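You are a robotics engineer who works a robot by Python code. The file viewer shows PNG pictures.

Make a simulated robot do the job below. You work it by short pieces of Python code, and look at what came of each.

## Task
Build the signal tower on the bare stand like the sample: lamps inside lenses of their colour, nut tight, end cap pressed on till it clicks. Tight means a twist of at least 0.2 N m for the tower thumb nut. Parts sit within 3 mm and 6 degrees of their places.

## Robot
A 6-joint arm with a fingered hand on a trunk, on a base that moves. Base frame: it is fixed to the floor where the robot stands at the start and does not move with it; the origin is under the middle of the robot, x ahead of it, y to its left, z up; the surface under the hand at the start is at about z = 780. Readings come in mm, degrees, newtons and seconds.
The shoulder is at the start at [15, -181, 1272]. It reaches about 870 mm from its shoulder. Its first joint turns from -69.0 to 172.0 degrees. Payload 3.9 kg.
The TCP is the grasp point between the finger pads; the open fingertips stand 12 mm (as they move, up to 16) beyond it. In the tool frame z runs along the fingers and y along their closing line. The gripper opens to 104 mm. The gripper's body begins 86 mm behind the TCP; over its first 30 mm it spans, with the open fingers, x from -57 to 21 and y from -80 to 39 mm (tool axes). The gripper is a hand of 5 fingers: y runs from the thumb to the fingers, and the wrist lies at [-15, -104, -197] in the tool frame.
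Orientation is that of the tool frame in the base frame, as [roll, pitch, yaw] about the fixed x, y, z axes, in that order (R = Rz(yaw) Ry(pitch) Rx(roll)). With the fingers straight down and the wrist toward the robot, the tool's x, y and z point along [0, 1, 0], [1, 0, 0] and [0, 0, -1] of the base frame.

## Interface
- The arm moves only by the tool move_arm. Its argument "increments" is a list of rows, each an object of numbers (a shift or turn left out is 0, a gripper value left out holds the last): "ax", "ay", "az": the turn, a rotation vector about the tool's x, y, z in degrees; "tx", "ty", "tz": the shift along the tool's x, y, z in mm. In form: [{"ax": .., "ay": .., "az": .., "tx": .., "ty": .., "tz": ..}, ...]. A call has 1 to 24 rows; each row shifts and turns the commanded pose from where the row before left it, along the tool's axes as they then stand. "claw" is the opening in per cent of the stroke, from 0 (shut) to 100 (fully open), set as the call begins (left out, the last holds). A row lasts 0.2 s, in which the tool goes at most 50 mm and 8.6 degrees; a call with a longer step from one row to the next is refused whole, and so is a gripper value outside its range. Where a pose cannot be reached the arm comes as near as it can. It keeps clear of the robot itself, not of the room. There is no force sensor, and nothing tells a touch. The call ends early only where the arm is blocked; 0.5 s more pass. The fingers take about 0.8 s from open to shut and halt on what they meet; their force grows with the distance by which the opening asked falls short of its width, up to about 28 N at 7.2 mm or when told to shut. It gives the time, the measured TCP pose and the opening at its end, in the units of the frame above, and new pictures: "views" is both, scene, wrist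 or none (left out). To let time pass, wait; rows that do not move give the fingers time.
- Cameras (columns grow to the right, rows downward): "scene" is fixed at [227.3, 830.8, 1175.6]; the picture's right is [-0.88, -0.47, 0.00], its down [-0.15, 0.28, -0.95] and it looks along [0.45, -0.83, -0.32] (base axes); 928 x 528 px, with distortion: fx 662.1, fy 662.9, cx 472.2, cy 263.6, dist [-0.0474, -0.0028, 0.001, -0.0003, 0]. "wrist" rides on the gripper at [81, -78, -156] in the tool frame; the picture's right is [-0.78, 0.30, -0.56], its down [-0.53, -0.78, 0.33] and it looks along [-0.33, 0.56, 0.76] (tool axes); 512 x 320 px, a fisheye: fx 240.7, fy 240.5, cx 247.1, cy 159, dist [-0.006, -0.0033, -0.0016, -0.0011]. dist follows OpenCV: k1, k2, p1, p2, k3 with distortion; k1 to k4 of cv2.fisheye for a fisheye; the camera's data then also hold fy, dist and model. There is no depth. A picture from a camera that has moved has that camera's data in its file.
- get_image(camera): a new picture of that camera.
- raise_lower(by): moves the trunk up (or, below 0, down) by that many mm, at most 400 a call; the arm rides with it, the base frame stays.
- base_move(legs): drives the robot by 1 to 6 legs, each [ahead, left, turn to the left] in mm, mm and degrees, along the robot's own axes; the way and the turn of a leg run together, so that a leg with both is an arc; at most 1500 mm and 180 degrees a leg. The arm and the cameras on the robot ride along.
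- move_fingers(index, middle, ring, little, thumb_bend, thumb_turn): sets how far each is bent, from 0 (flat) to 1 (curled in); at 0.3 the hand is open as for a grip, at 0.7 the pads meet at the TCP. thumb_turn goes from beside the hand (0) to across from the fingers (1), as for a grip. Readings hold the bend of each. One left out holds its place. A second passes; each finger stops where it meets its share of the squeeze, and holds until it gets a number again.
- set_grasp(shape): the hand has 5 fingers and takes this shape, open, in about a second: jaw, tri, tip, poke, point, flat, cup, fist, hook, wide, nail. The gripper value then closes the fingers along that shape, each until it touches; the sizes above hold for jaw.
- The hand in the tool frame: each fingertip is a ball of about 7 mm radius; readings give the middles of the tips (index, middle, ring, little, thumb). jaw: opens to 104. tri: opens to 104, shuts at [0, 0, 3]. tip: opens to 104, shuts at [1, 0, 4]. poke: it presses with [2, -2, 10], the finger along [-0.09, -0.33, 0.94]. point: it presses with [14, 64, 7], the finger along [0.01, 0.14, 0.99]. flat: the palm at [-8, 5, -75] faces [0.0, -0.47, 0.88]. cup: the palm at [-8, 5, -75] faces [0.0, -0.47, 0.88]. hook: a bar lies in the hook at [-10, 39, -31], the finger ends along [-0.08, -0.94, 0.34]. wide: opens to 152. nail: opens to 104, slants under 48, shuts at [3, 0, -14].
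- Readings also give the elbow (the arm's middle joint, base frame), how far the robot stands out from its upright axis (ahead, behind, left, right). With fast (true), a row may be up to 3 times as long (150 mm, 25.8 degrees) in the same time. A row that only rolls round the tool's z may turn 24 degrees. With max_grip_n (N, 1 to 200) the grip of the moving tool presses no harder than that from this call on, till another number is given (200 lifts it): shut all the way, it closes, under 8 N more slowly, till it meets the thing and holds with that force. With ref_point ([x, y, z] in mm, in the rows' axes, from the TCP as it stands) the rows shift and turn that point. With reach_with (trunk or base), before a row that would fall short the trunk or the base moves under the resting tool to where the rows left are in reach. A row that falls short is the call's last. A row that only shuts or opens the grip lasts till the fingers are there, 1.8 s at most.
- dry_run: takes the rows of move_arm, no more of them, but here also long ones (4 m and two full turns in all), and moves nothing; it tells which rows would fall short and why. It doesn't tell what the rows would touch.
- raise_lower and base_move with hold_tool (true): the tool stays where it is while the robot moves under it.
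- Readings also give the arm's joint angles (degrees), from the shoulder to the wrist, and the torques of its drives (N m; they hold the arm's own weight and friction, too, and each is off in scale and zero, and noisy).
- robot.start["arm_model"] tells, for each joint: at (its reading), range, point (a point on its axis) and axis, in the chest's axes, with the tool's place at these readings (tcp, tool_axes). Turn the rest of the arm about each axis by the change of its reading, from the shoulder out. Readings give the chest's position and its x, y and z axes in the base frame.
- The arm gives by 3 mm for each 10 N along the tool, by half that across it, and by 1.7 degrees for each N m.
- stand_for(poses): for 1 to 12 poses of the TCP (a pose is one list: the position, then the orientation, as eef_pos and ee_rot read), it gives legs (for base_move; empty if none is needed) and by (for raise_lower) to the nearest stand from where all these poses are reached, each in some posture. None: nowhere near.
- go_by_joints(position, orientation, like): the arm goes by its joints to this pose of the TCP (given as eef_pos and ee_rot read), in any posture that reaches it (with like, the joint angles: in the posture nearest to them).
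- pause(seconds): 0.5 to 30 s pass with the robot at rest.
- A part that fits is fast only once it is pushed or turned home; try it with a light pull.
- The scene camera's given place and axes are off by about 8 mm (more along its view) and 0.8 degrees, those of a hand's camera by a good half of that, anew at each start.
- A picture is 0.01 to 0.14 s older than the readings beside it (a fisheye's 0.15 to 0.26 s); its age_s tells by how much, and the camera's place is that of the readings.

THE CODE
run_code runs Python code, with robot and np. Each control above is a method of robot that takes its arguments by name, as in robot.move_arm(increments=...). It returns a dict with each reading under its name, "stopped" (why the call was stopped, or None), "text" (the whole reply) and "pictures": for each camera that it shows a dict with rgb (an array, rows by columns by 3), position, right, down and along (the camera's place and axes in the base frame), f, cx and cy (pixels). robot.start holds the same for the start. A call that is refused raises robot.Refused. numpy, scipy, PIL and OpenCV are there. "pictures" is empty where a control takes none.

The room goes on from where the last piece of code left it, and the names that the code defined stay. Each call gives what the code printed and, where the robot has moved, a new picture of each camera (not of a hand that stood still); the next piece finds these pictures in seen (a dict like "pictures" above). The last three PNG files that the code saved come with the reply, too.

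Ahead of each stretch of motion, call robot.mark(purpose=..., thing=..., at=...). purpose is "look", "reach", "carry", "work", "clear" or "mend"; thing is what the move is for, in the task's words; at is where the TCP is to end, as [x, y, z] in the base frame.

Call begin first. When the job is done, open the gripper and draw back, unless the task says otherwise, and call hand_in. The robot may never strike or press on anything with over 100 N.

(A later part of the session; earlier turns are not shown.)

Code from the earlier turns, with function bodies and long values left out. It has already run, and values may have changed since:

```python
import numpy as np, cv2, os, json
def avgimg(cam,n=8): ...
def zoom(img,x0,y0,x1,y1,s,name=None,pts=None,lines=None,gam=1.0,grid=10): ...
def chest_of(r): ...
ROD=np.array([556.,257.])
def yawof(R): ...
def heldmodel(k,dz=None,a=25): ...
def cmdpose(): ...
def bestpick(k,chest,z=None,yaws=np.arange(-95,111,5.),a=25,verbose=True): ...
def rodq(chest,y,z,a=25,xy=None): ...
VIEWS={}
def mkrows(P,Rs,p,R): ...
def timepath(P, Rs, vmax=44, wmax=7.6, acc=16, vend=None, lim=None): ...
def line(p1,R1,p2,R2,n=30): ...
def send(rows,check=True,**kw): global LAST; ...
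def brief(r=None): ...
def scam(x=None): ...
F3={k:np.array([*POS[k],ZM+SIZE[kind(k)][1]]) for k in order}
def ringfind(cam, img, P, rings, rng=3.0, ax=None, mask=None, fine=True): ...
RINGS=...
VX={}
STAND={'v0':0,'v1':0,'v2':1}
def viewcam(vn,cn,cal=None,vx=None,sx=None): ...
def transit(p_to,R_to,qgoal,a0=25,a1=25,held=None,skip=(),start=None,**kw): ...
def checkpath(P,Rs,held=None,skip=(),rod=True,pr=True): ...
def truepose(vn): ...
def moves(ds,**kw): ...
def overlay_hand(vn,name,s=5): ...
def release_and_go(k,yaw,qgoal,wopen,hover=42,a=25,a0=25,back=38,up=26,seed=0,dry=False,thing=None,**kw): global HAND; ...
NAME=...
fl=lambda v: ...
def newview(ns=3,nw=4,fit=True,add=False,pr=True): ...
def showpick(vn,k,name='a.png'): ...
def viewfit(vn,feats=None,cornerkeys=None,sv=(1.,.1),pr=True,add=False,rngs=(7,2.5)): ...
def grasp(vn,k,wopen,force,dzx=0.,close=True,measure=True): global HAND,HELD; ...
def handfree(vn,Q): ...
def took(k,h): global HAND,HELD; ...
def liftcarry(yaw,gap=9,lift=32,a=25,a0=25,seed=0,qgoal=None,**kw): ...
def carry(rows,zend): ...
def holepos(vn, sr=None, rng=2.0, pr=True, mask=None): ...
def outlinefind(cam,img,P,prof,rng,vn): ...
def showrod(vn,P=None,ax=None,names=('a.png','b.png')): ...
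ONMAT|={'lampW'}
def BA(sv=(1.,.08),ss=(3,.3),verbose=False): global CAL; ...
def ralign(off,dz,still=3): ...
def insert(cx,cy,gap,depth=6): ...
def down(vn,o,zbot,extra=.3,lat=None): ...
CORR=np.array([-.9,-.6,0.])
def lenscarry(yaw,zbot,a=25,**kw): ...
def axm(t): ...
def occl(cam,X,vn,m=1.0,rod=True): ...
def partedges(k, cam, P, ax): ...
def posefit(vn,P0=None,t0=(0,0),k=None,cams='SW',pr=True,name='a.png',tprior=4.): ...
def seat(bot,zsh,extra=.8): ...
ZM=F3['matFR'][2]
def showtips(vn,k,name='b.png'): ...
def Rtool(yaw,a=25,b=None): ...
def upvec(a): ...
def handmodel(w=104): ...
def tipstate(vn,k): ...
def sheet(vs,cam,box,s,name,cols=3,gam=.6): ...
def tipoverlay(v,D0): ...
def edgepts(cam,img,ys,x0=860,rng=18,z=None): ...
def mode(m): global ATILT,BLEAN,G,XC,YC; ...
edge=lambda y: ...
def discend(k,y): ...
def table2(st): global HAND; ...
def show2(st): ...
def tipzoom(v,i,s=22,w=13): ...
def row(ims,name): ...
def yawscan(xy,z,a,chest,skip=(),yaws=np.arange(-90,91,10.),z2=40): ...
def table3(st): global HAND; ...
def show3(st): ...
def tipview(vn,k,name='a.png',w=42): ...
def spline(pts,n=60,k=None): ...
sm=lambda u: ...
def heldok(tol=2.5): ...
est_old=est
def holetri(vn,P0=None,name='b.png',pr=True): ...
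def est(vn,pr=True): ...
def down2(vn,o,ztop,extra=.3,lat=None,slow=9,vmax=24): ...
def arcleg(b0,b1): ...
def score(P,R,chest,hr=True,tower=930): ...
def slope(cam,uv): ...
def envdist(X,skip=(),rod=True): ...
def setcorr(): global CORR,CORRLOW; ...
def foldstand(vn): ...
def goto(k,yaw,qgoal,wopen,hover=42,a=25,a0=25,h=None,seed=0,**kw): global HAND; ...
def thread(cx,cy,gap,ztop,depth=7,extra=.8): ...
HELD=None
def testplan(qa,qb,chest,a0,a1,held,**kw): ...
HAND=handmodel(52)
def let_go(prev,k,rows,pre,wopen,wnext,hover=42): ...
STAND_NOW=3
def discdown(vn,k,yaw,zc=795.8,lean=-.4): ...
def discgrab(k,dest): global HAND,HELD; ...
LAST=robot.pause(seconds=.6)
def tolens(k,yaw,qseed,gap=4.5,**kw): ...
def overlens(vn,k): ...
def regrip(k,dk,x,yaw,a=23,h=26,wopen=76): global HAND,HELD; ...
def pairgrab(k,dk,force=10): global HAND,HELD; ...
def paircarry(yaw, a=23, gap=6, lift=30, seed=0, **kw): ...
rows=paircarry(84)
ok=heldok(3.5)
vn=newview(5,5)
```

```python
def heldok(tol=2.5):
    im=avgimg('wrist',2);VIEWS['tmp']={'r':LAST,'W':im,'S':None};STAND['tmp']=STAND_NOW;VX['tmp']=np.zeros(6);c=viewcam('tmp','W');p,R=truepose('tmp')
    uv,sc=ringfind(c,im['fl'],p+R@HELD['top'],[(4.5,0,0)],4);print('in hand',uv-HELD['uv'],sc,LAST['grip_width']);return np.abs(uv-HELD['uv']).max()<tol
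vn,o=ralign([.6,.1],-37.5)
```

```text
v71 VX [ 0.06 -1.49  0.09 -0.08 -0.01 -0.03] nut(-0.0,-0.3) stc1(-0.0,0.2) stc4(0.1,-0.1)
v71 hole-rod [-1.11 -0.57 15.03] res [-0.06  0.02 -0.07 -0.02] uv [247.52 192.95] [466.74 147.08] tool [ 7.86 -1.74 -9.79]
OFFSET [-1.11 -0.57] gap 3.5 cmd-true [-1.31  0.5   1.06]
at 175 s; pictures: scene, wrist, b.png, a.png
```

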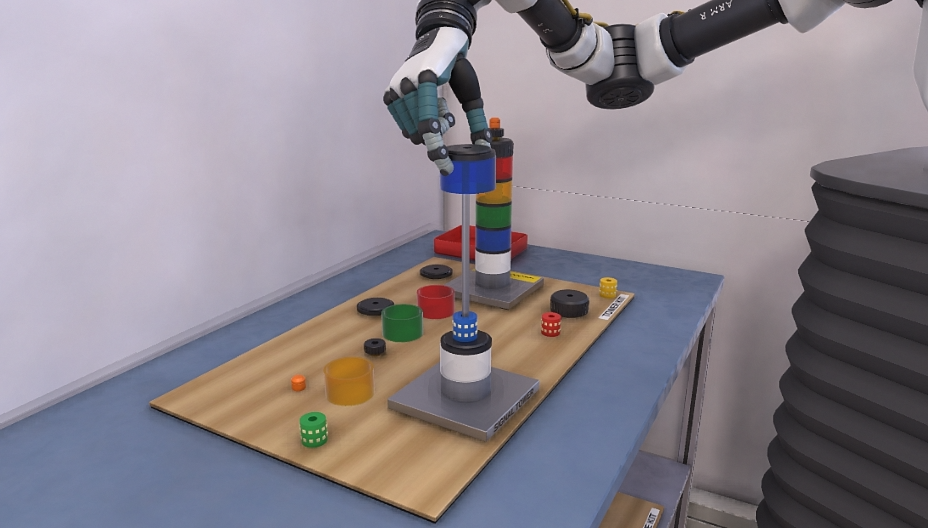

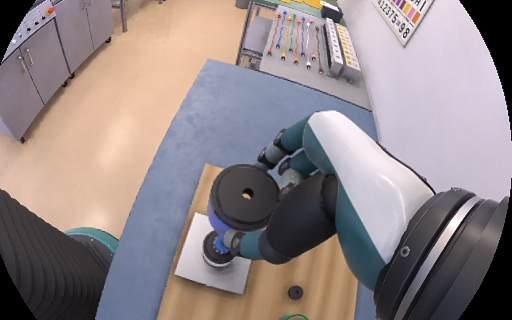

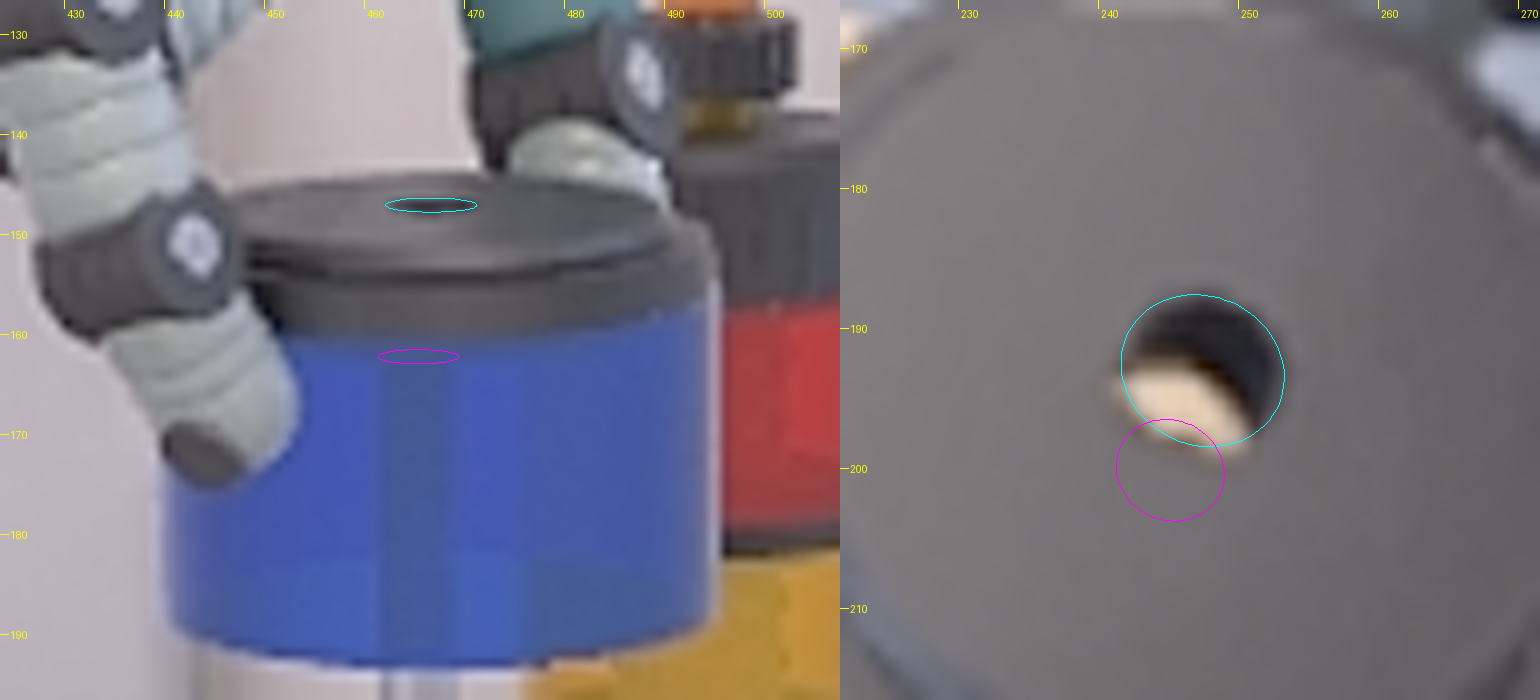

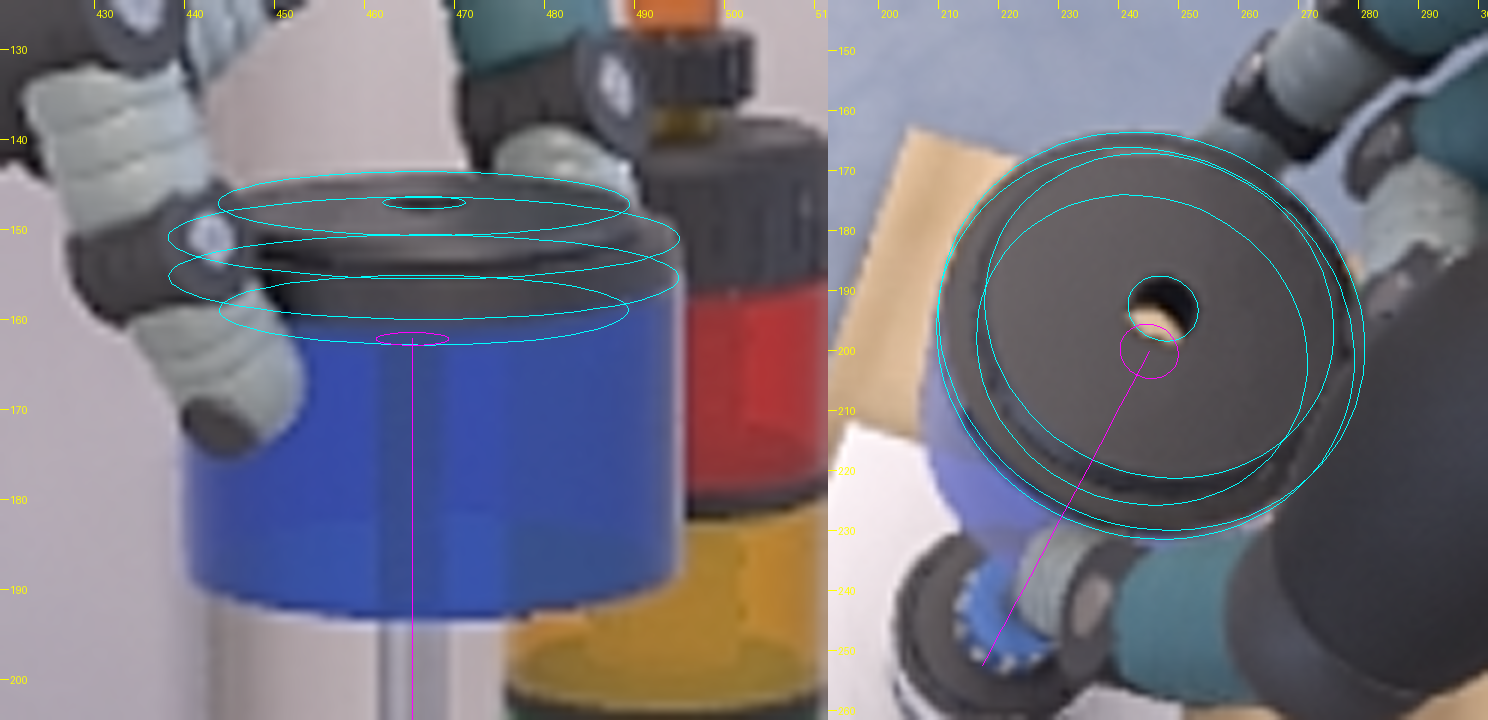

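```python
HELD['top']=np.array([7.8,-1.8,-9.7])
vn,o,cm=insert(.8,.4,3.5,depth=9)
```

```text
v72 VX [-0.46 -0.31  0.12 -0.02  0.03 -0.01] nut(-0.1,-0.1) stc1(0.1,0.2) stc4(0.2,-0.0)
v72 hole-rod [-0.12  0.4   3.22] res [-0.05  0.01 -0.06 -0.02] uv [247.89 193.25] [465.37 159.07] tool [ 7.3  -1.59 -9.43]
OFFSET [-0.12  0.4 ] gap -8.3 hand sank 11.3 cmd-true [-1.   -0.14  0.01]
t 176.4 p [ 557.9  259.6 1046.2] yaw 83.7 up [ 0.4   0.01 -0.92] w 48.3 tips [-0.5, 30.0, 4.1] [0.3, -34.3, 2.5] q [15.1, 62.6, 0.0, 113.2, 88.6, -74.5, 9.5] tq [9.46, 12.04, -0.98, 3.02, -0.42, 0.68, 0.01]
at 176 s; pictures: scene, wrist, b.png, a.png
```

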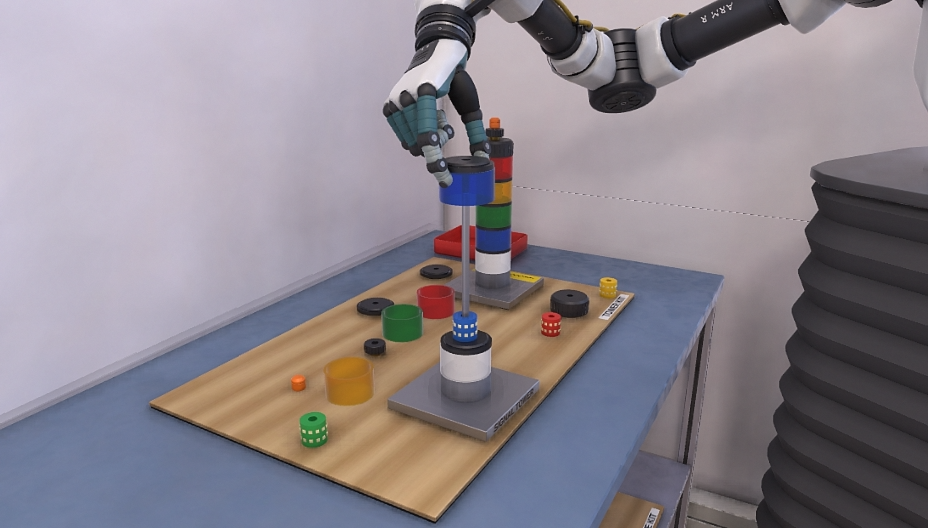

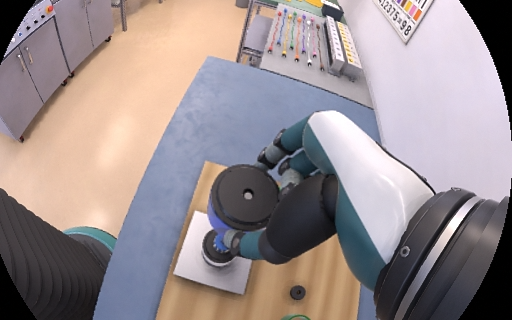

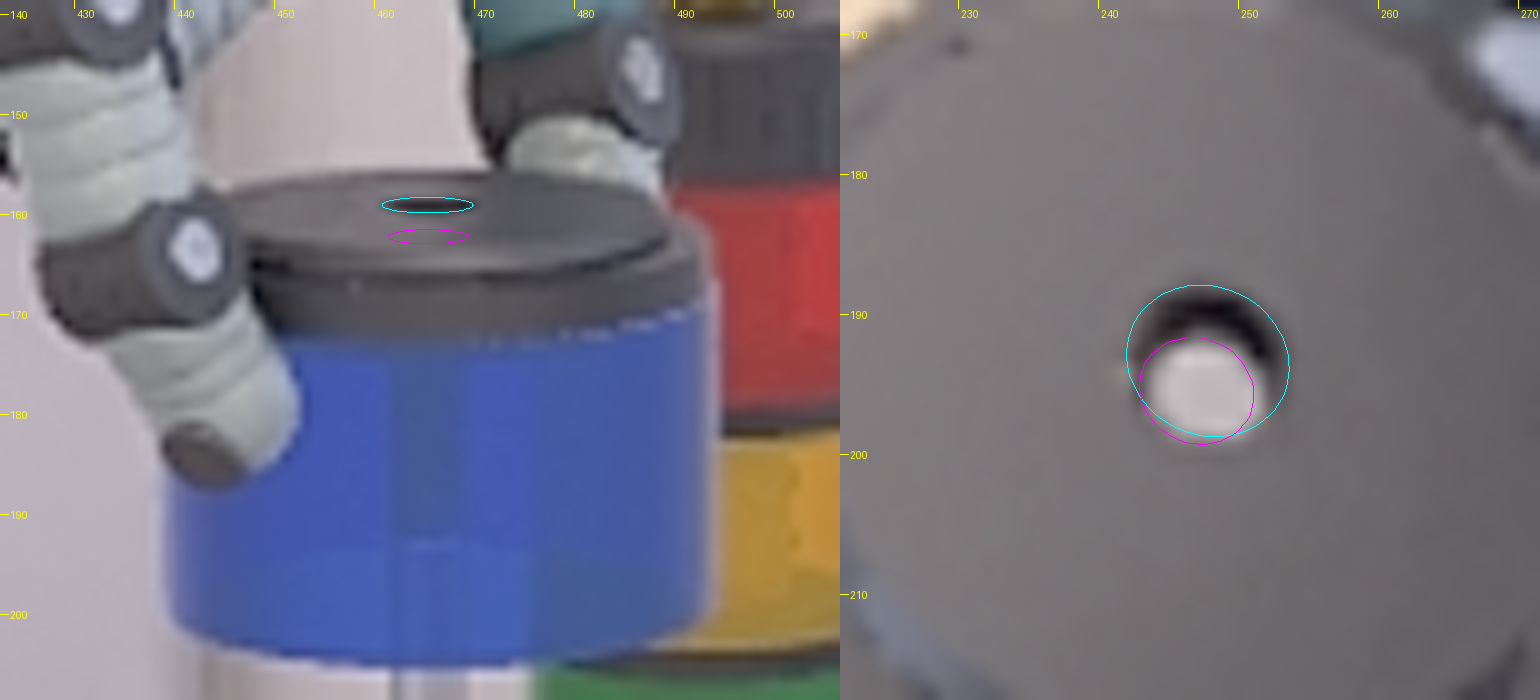

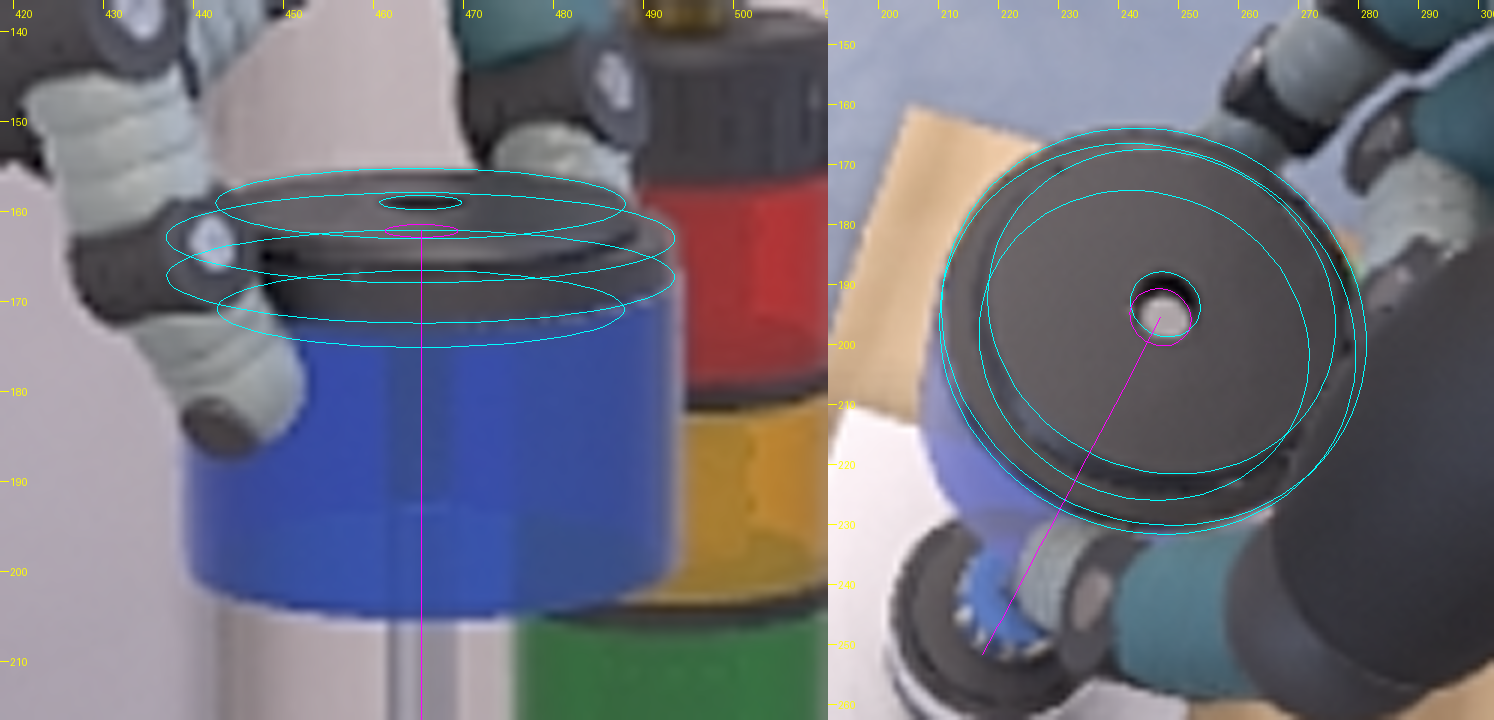

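```python
vn=down2(vn,o,909.5,extra=0,lat=np.array([.7,.1]),slow=3)
def lensfit(vn,ztop,name='b.png'):
    global HELD
    H=HELD;p,R=truepose(vn);HELD={'k':H['lens'],'h':33,'top':H['top']}
    x,bot=posefit(vn,P0=p+R@H['top']-[0,0,7.4],name=name);HELD=H;return x,bot
_pe=partedges
def partedges(k,cam,P,ax):
    if k=='lens' and PAIR:
        v=ax.T@(cam.pos-P);az=np.arctan2(v[1],v[0]);X=[];T=[]
        for r,z,a0,a1 in ((28,0,-75,75),(28,-33,-75,75)):
            t=az+np.radians(np.linspace(a0,a1,60));X.append(np.c_[r*np.cos(t),r*np.sin(t),np.full(len(t),z)]);T.append(np.c_[-np.sin(t),np.cos(t),0*t])
        for s_ in(1,-1):
            t=az+s_*np.arccos(min(1,28/np.hypot(v[0],v[1])));z=np.linspace(-2,-31,25);X.append(np.c_[np.full(len(z),28*np.cos(t)),np.full(len(z),28*np.sin(t)),z]);T.append(np.tile([0,0,1.],(len(z),1)))
        return np.vstack(X),np.vstack(T)
    return _pe(k,cam,P,ax)
PAIR=True;x,bot=lensfit(vn,0)
```

```text
rows 11 ikerr 0.2 {'arm': 64, 'hand': 86, 'own': 187, 'sv': 43, 'jm': 31, 'L': 142, 'turn': 0} max dq [1. 3. 0. 2. 2. 1. 2.]
t 179.3 p [557.2 260.4 898.8] yaw 84.0 up [ 0.4   0.01 -0.92] w 48.3 tips [-0.5, 30.0, 4.1] [0.3, -34.3, 2.5] q [7.3, 45.7, 0.0, 102.6, 75.0, -71.5, -6.0] tq [9.64, 10.09, -0.71, 5.57, 0.01, 0.59, 0.08]
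v73 VX [-0.58  0.55  0.06  0.03  0.03  0.03] stc1(0.0,0.3) stc4(0.1,-0.2) matFL(0.0,0.1)
top of part by hand [ -0.95   1.8  910.22] should be 909.5 cmd-true [ 0.22 -1.53 -0.41] rod [np.float64(-0.35), np.float64(0.15), np.float64(0.05)]
v73 top-rod [-0.63  1.52] z 901.8 bottom-rod [-1.52  1.58] z 868.8 tilt [0.1  1.55] tool [ 4.17 -2.1  -2.11] score 24.15
at 179 s; pictures: scene, wrist, a.png, b.png
```

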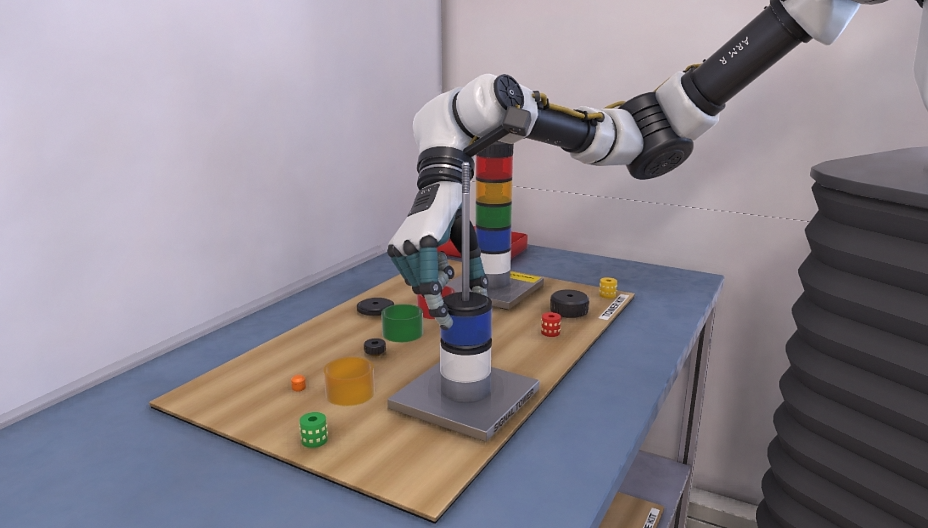

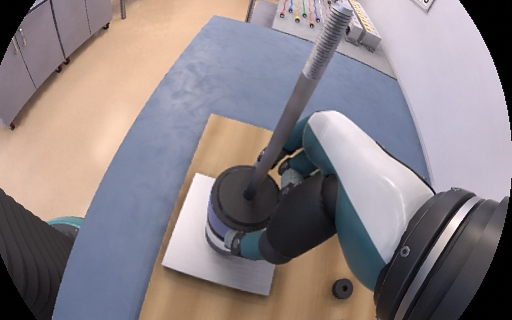

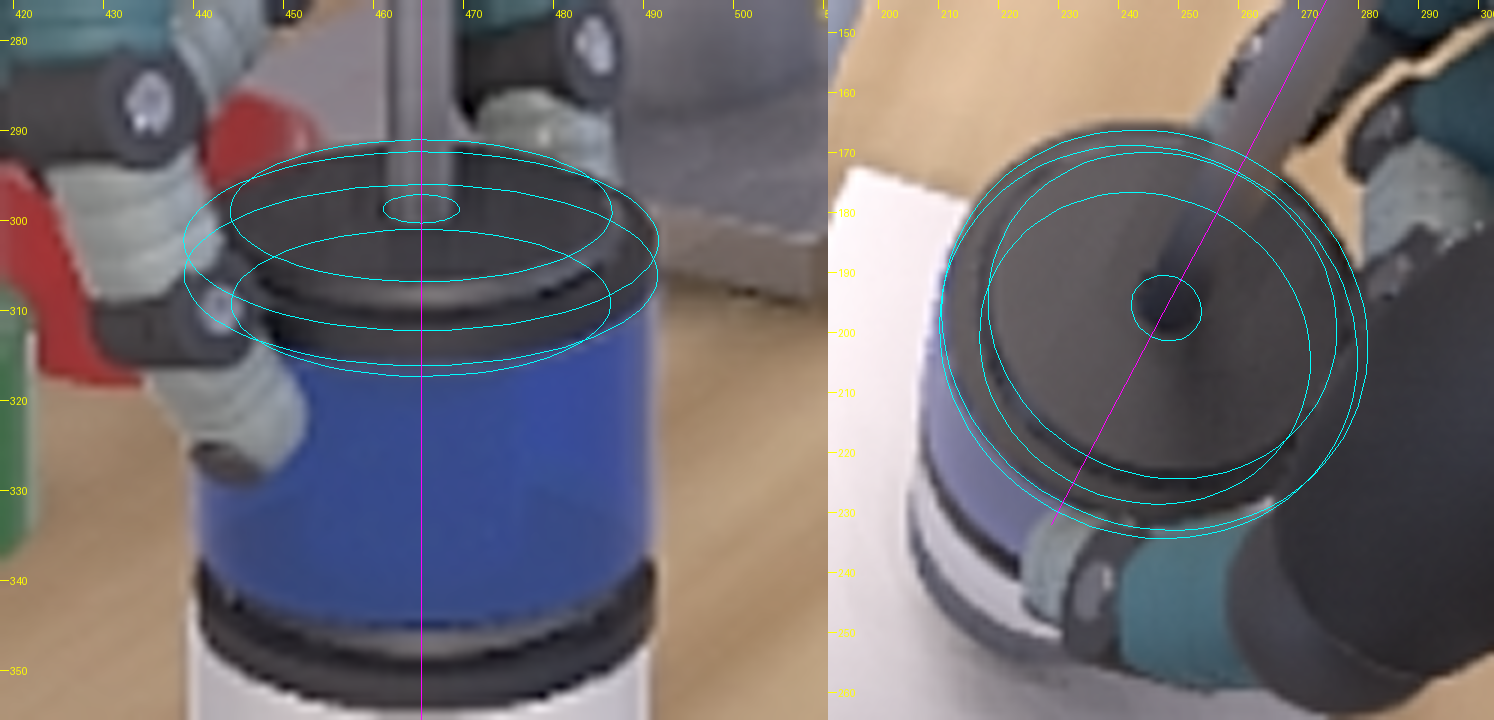

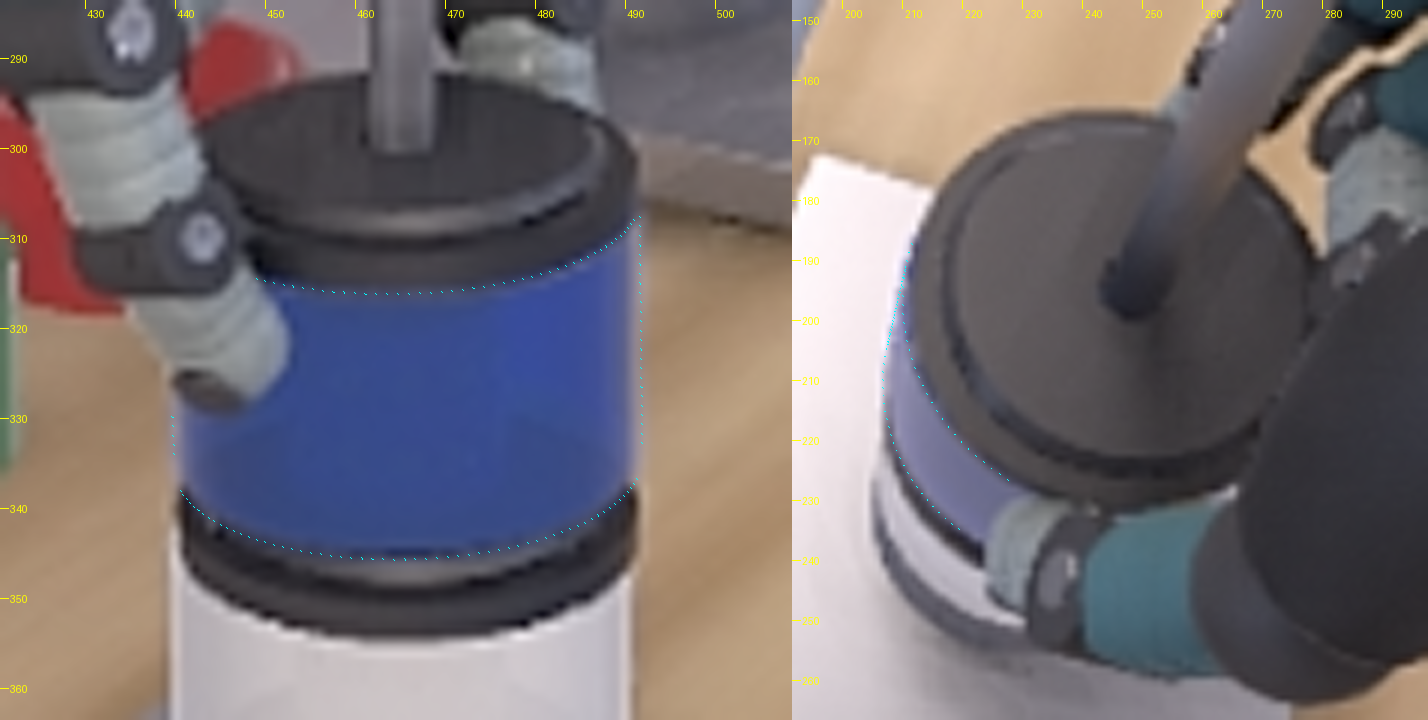

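```python
cm=moves([[.6,-.7,-.5],[.2,-.3,-1.3],[0,0,-1.9],[0,0,-1.9],[0,0,-1.5],[0,0,0],[0,0,0]]);brief();vn=newview(4,4);x,bot=lensfit(vn,0)
```

```text
t 180.8 p [557.6 257.8 891.4] yaw 84.0 up [ 0.4   0.01 -0.92] w 47.7 tips [-1.1, 29.0, 4.0] [1.1, -35.1, 2.8] q [6.8, 45.4, 0.0, 101.8, 75.0, -70.9, -7.1] tq [8.81, 11.26, -0.88, 4.19, -0.27, 0.31, -0.04]
v74 VX [-0.81  0.14  0.07  0.02  0.03  0.05] stc1(0.0,0.3) stc4(0.0,-0.2) matFL(0.2,0.1)
v74 top-rod [-0.93 -0.6 ] z 895.8 bottom-rod [-0.87 -1.33] z 862.9 tilt [-1.27 -0.11] tool [ 5.01 -2.76 -2.74] score 24.13
at 181 s; pictures: scene, wrist, b.png
```

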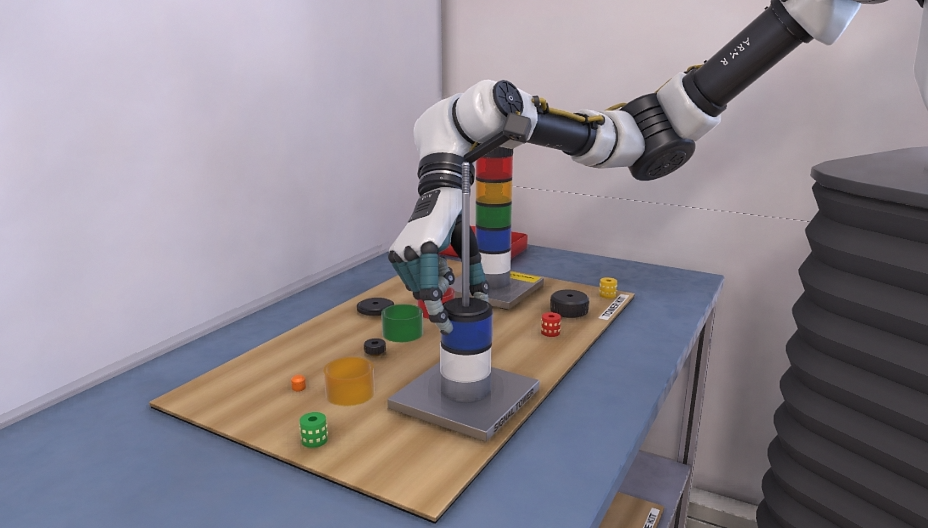

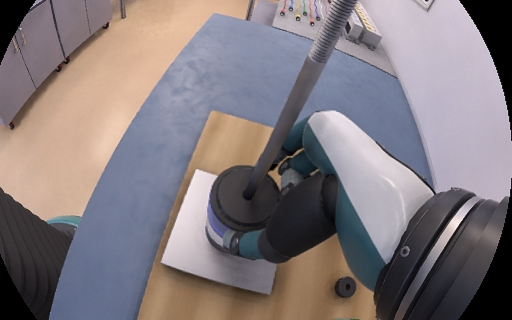

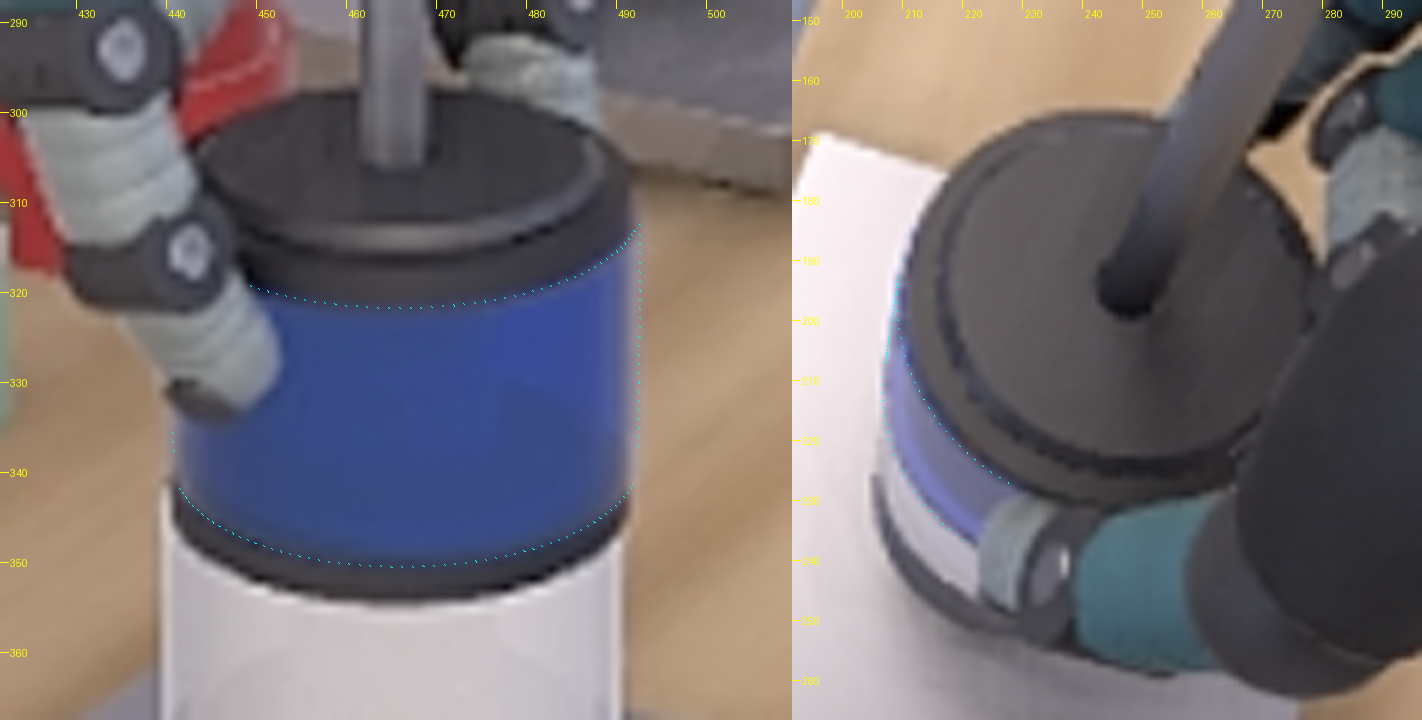

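```python
TOWER=903.;HELD=None;ATILT=25;PAIR=False;HAND=handmodel(44)
B=bestpick('lampG',chest_of(LAST),yaws=np.arange(-60,111,5.))
rows,pre=release_and_go('lampG',-35,B[-35.][2],66,hover=36,a0=23,ma=48);rows+=[{},{}];print(len(rows))
```

```text
-55.0 [ 51.  -2.   0.  18. -47. -74. 143.] {'arm': 101, 'hand': 10, 'own': 109, 'sv': 26, 'jm': 16, 'tall': 52}
-50.0 [ 46.  -2.   0.  28. -47. -74. 136.] {'arm': 92, 'hand': 10, 'own': 98, 'sv': 43, 'jm': 21, 'tall': 52}
-45.0 [ 42.  -2.   0.  36. -47. -73. 129.] {'arm': 83, 'hand': 10, 'own': 89, 'sv': 55, 'jm': 21, 'tall': 53}
-40.0 [ 39.  -1.   0.  41. -46. -71. 123.] {'arm': 75, 'hand': 10, 'own': 82, 'sv': 64, 'jm': 22, 'tall': 53}
-35.0 [ 36.  -1.   0.  46. -44. -68. 118.] {'arm': 66, 'hand': 8, 'own': 76, 'sv': 71, 'jm': 22, 'tall': 50}
-30.0 [ 34.   0.   0.  50. -42. -66. 112.] {'arm': 58, 'hand': 4, 'own': 72, 'sv': 76, 'jm': 23, 'tall': 47}
-25.0 [ 32.   1.   0.  53. -40. -64. 106.] {'arm': 50, 'hand': 2, 'own': 69, 'sv': 79, 'jm': 24, 'tall': 42}
-20.0 [ 30.   2.   0.  57. -37. -61. 101.] {'arm': 43, 'hand': 1, 'own': 67, 'sv': 81, 'jm': 25, 'tall': 39}
-15.0 [ 29.   3.   0.  59. -33. -59.  95.] {'arm': 34, 'hand': 1, 'own': 66, 'sv': 82, 'jm': 26, 'tall': 37}
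-10.0 [ 28.   4.   0.  62. -29. -57.  89.] {'arm': 22, 'hand': 1, 'own': 66, 'sv': 82, 'jm': 27, 'tall': 33}
70.0 [ 49.  22.   0.  34.  54. -62. -30.] {'arm': 11, 'hand': 10, 'own': 165, 'sv': 22, 'jm': 32, 'tall': 62}
transit {'arm': 47, 'hand': 21, 'own': 73, 'sv': 66, 'jm': 22, 'L': 314, 'turn': 119} 12732
rows 20 ikerr 0.0 {'arm': 47, 'hand': 5, 'own': 73, 'sv': 67, 'jm': 22, 'L': 346, 'turn': 119} max dq [ 2.  5.  0.  6. 10.  2. 10.]
rows 17 ikerr 0.0 {'arm': 47, 'hand': 25, 'own': 73, 'sv': 69, 'jm': 22, 'L': 282, 'turn': 110} max dq [ 2.  5.  0.  6. 10.  2. 10.]
[[566.0, 258.0, 898.0, 84.0], [598.0, 261.0, 922.0, 82.0], [611.0, 300.0, 949.0, 68.0], [620.0, 337.0, 970.0, 53.0], [627.0, 368.0, 983.0, 38.0], [633.0, 393.0, 984.0, 23.0], [640.0, 410.0, 966.0, 8.0], [644.0, 415.0, 932.0, -7.0], [647.0, 409.0, 885.0, -22.0], [648.0, 401.0, 849.0, -33.0]]
23
at 181 s; pictures: scene, wrist
```

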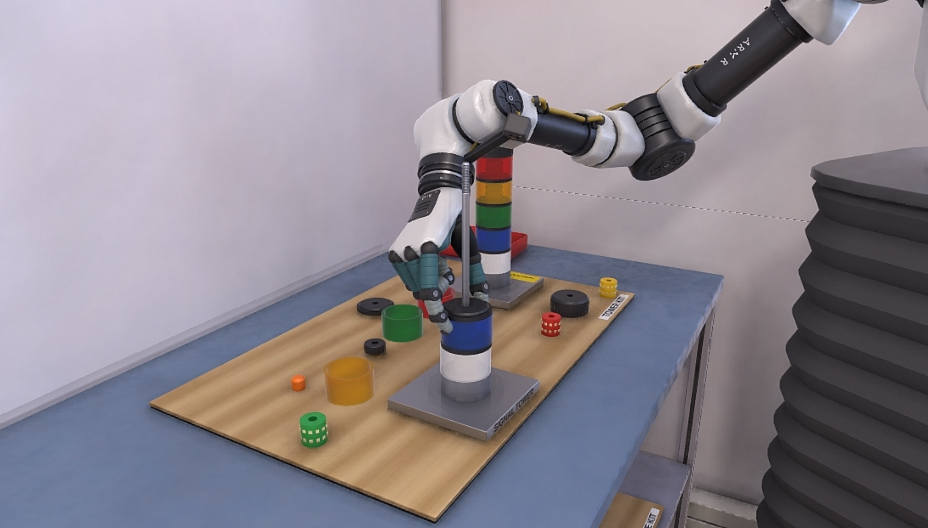

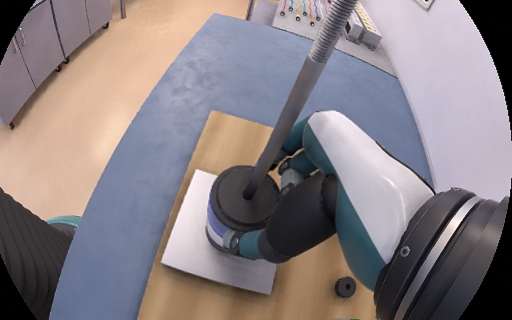

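```python
rows,pre=release_and_go('lampG',-40,B[-40.][2],72,hover=38,a0=23,ma=48);rows+=[{},{}]
let_go('disc3','lampG',rows,pre,72,72,38);brief();vn=newview();showpick(vn,'lampG')
s=scam();u=s.proj(np.array([*F3['rodtop'][:2],865]));zoom(VIEWS[vn]['S']['fl'],u[0]-50,u[1]-60,u[0]+50,u[1]+50,8,'b.png',gam=.8)
```

```text
transit {'arm': 47, 'hand': 22, 'own': 75, 'sv': 66, 'jm': 22, 'L': 311, 'turn': 124} 13486
rows 21 ikerr 0.0 {'arm': 47, 'hand': 8, 'own': 75, 'sv': 67, 'jm': 22, 'L': 343, 'turn': 124} max dq [ 2.  5.  0.  6.  9.  2. 10.]
rows 18 ikerr 0.0 {'arm': 47, 'hand': 24, 'own': 75, 'sv': 69, 'jm': 22, 'L': 281, 'turn': 116} max dq [ 2.  5.  0.  6.  9.  2. 10.]
[[566.0, 258.0, 898.0, 84.0], [598.0, 260.0, 921.0, 82.0], [611.0, 297.0, 947.0, 68.0], [620.0, 333.0, 968.0, 54.0], [627.0, 363.0, 982.0, 39.0], [634.0, 388.0, 985.0, 24.0], [642.0, 405.0, 972.0, 9.0], [647.0, 411.0, 942.0, -6.0], [649.0, 409.0, 903.0, -20.0], [649.0, 403.0, 863.0, -34.0], [648.0, 399.0, 844.0, -40.0]]
t 187.1 p [646.7 398.8 844.7] yaw -39.8 up [ 0.42 -0.   -0.91] w 72.8 tips [-0.2, 42.8, 4.2] [-0.2, -44.7, 2.9] q [36.9, -1.4, 0.0, 51.6, -44.0, -76.5, 117.4] tq [17.23, 0.53, -0.99, 6.98, -1.26, 0.07, 0.0]
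v75 VX [-0.77  1.2   0.16 -0.   -0.03 -0.01] lensG(0.2,-0.0) disc2(-0.3,0.2) lampG(0.1,-0.2) lensR(-0.1,0.0) disc4(-0.5,-0.2) top(0.1,0.0) lampY(0.1,0.1) matBR(0.5,0.2) matBL(-0.1,0.2)
at 187 s; pictures: scene, wrist, a.png, b.png
```

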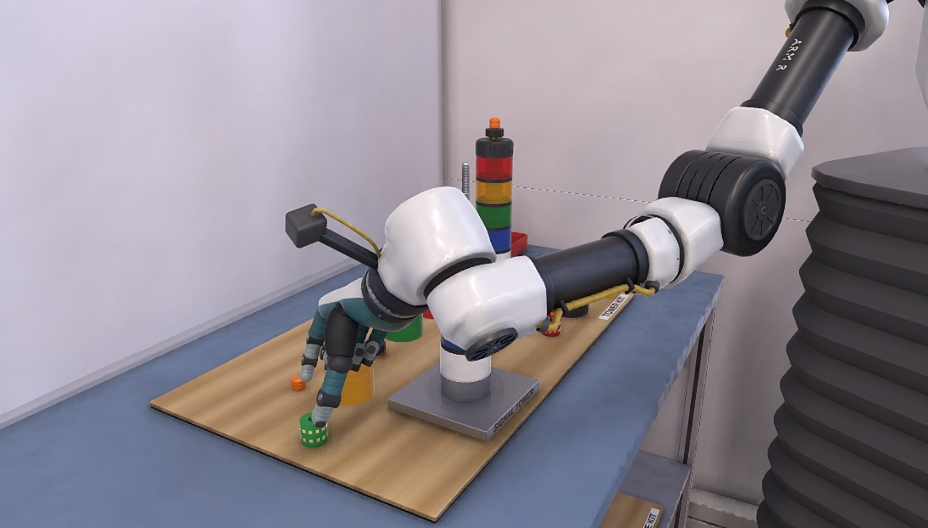

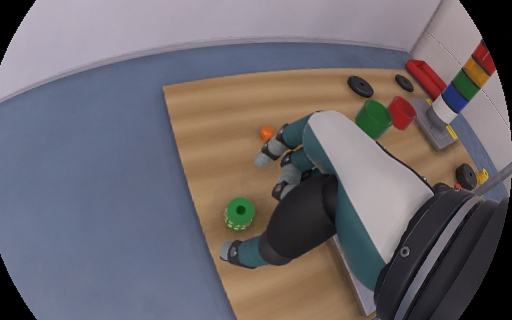

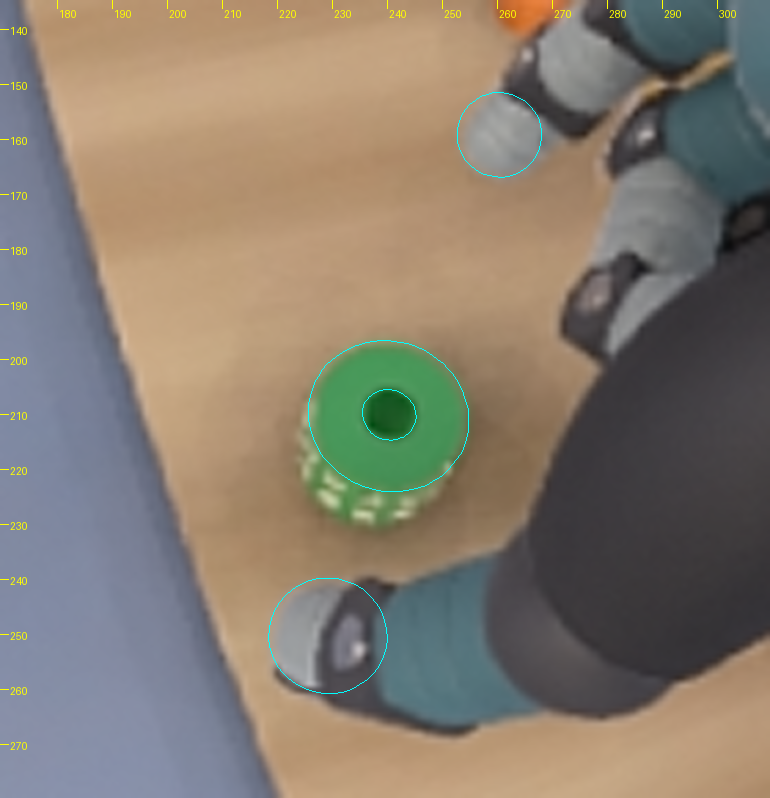

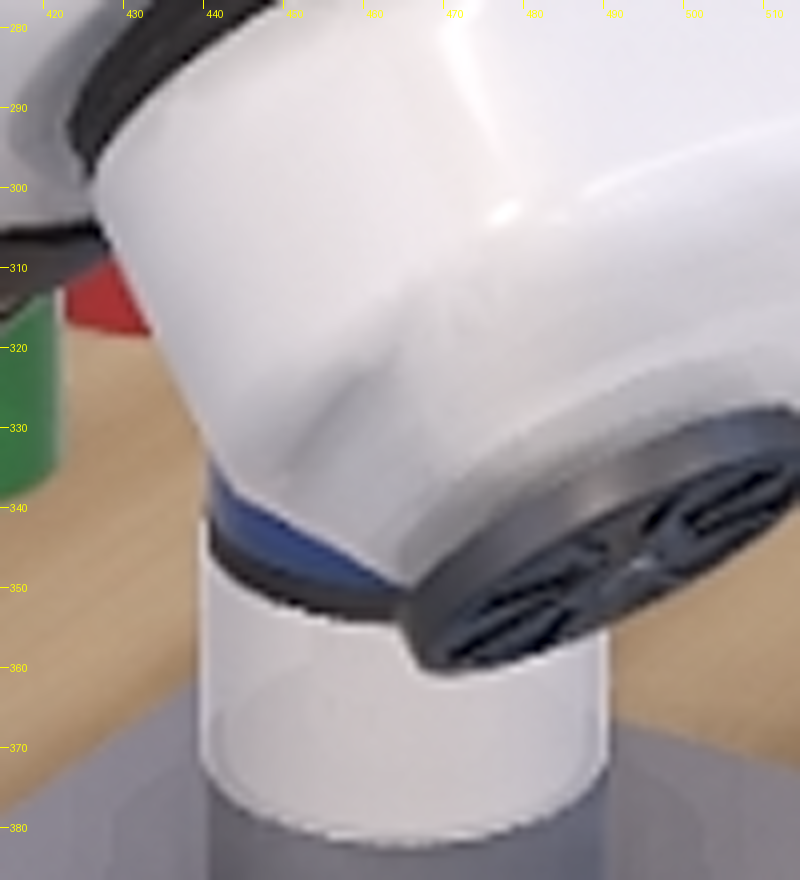

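```python
grasp(vn,'lampG',44,8);vn=took('lampG',26)
rows,p_to=liftcarry(84,gap=9,lift=36,mh=26,ma=45);print(len(rows))
```

```text
seen-fit [ 0.14 -0.2   0.  ]
down [  1.6   -0.48 -36.82]
rows 4 ikerr 0.1 {'arm': 71, 'hand': 7, 'own': 80, 'sv': 66, 'jm': 22, 'L': 31, 'turn': 0} max dq [0. 0. 0. 3. 1. 2. 2.]
t 190.6 p [650.1 397.7 807.3] yaw -39.8 up [ 0.42 -0.   -0.91] w 20.5 tips [1.2, 16.9, 4.0] [-0.3, -18.9, 3.3] q [37.6, -0.9, 0.0, 43.2, -45.1, -70.8, 122.6] tq [17.02, 0.47, -0.82, 6.8, -1.26, 0.01, 0.03]
v76 VX [ 0.03 -0.3   0.59 -0.01 -0.01 -0.01] lensG(0.1,-0.0) disc2(-0.1,0.0) lensR(-0.0,-0.1) disc4(-0.0,-0.0) nut(-0.1,0.1) matBR(0.3,-0.0) matBL(0.1,0.0)
held {'k': 'lampG', 'top': array([ 4.18, -0.31, -4.3 ]), 'h': 26, 'uv': array([247.79, 195.26]), 'vn': 'v76'} moved by [ 1.67 -1.47  0.  ] pinch over mat 17.090138420227618
transit {'arm': 44, 'hand': 6, 'own': 77, 'sv': 39, 'jm': 22, 'L': 349, 'turn': 124} 14194
rows 21 ikerr 0.1 {'arm': 44, 'hand': 6, 'own': 77, 'sv': 39, 'jm': 22, 'L': 374, 'turn': 124} max dq [ 2.  6.  0.  7. 10.  3. 10.]
rows 16 ikerr 0.0 {'arm': 44, 'hand': 11, 'own': 77, 'sv': 42, 'jm': 23, 'L': 297, 'turn': 108} max dq [ 2.  6.  0.  7. 10.  2. 10.]
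[[649.0, 398.0, 818.0, -40.0], [651.0, 399.0, 855.0, -36.0], [654.0, 404.0, 901.0, -23.0], [653.0, 403.0, 946.0, -8.0], [648.0, 392.0, 983.0, 6.0], [639.0, 373.0, 1013.0, 21.0], [626.0, 352.0, 1040.0, 36.0], [609.0, 327.0, 1065.0, 50.0], [589.0, 299.0, 1084.0, 65.0], [566.0, 271.0, 1089.0, 78.0], [555.0, 258.0, 1084.0, 84.0]]
24
at 191 s; pictures: scene, wrist, a.png
```

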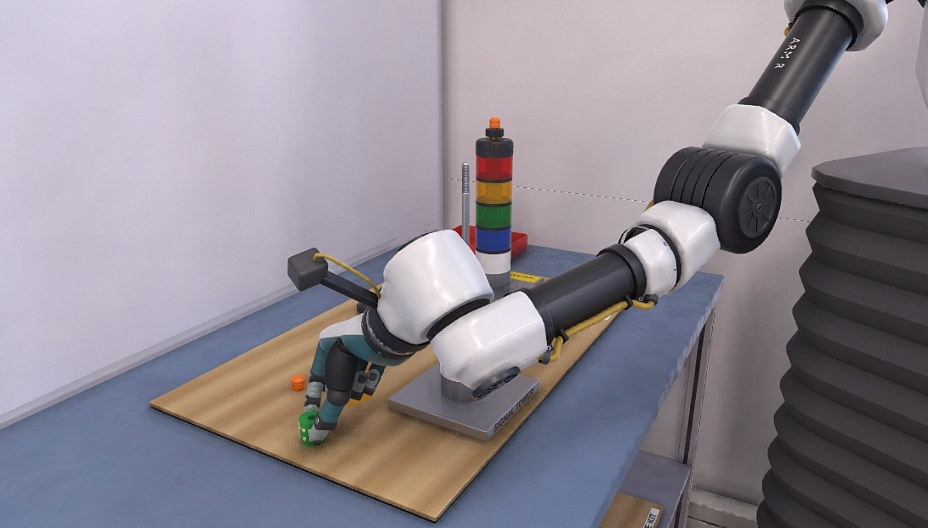

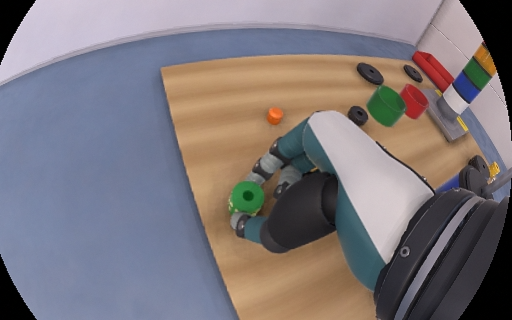

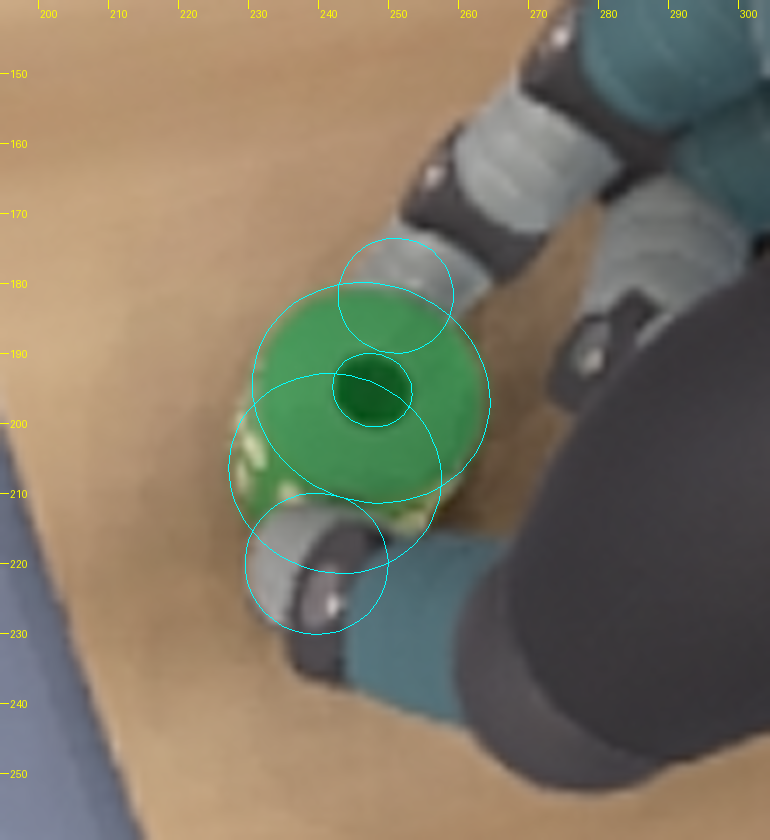

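```python
carry(rows,918);vn=newview(4,4);Q=est(vn);print(est_old(vn)-F3['rodtop'])
s=scam();u=s.proj(np.array([*F3['rodtop'][:2],865]));zoom(VIEWS[vn]['S']['fl'],u[0]-50,u[1]-60,u[0]+50,u[1]+50,7,'a.png',gam=.8)
```

```text
t 196.1 p [ 554.1  256.7 1083.6] yaw 84.1 up [ 0.42  0.   -0.91] w 20.6 tips [1.2, 16.9, 4.0] [1.3, -18.7, 3.2] q [19.4, 65.0, 0.0, 113.3, 93.3, -77.2, 12.2] tq [10.55, 12.14, -1.1, 2.88, -0.46, 0.58, 0.02]
v77 VX [ 0.15 -0.63  0.18 -0.04 -0.01 -0.01] nut(-0.0,-0.2) stc1(-0.2,0.2) stc3(0.1,-0.1) stc4(0.1,-0.0) matFL(0.0,0.1)
v77 hole-rod [-2.31 -0.67 34.83] res [-0.08  0.02 -0.1  -0.03] uv [247.24 194.55] [467.91 126.83] tool [ 5.1  -0.31 -4.72]
v77 hole-rod [-2.65 -1.33 35.8 ] gap 9.8 res [array([-0.43, -0.13]), array([-0.55,  0.16])] wrist only [-2.12 -0.25 34.07] uv [468.88 125.88] [247.34 194.55] tool [ 5.75 -1.   -5.48]
[-2.58 -0.91 34.94]
at 196 s; pictures: scene, wrist, b.png, a.png
```

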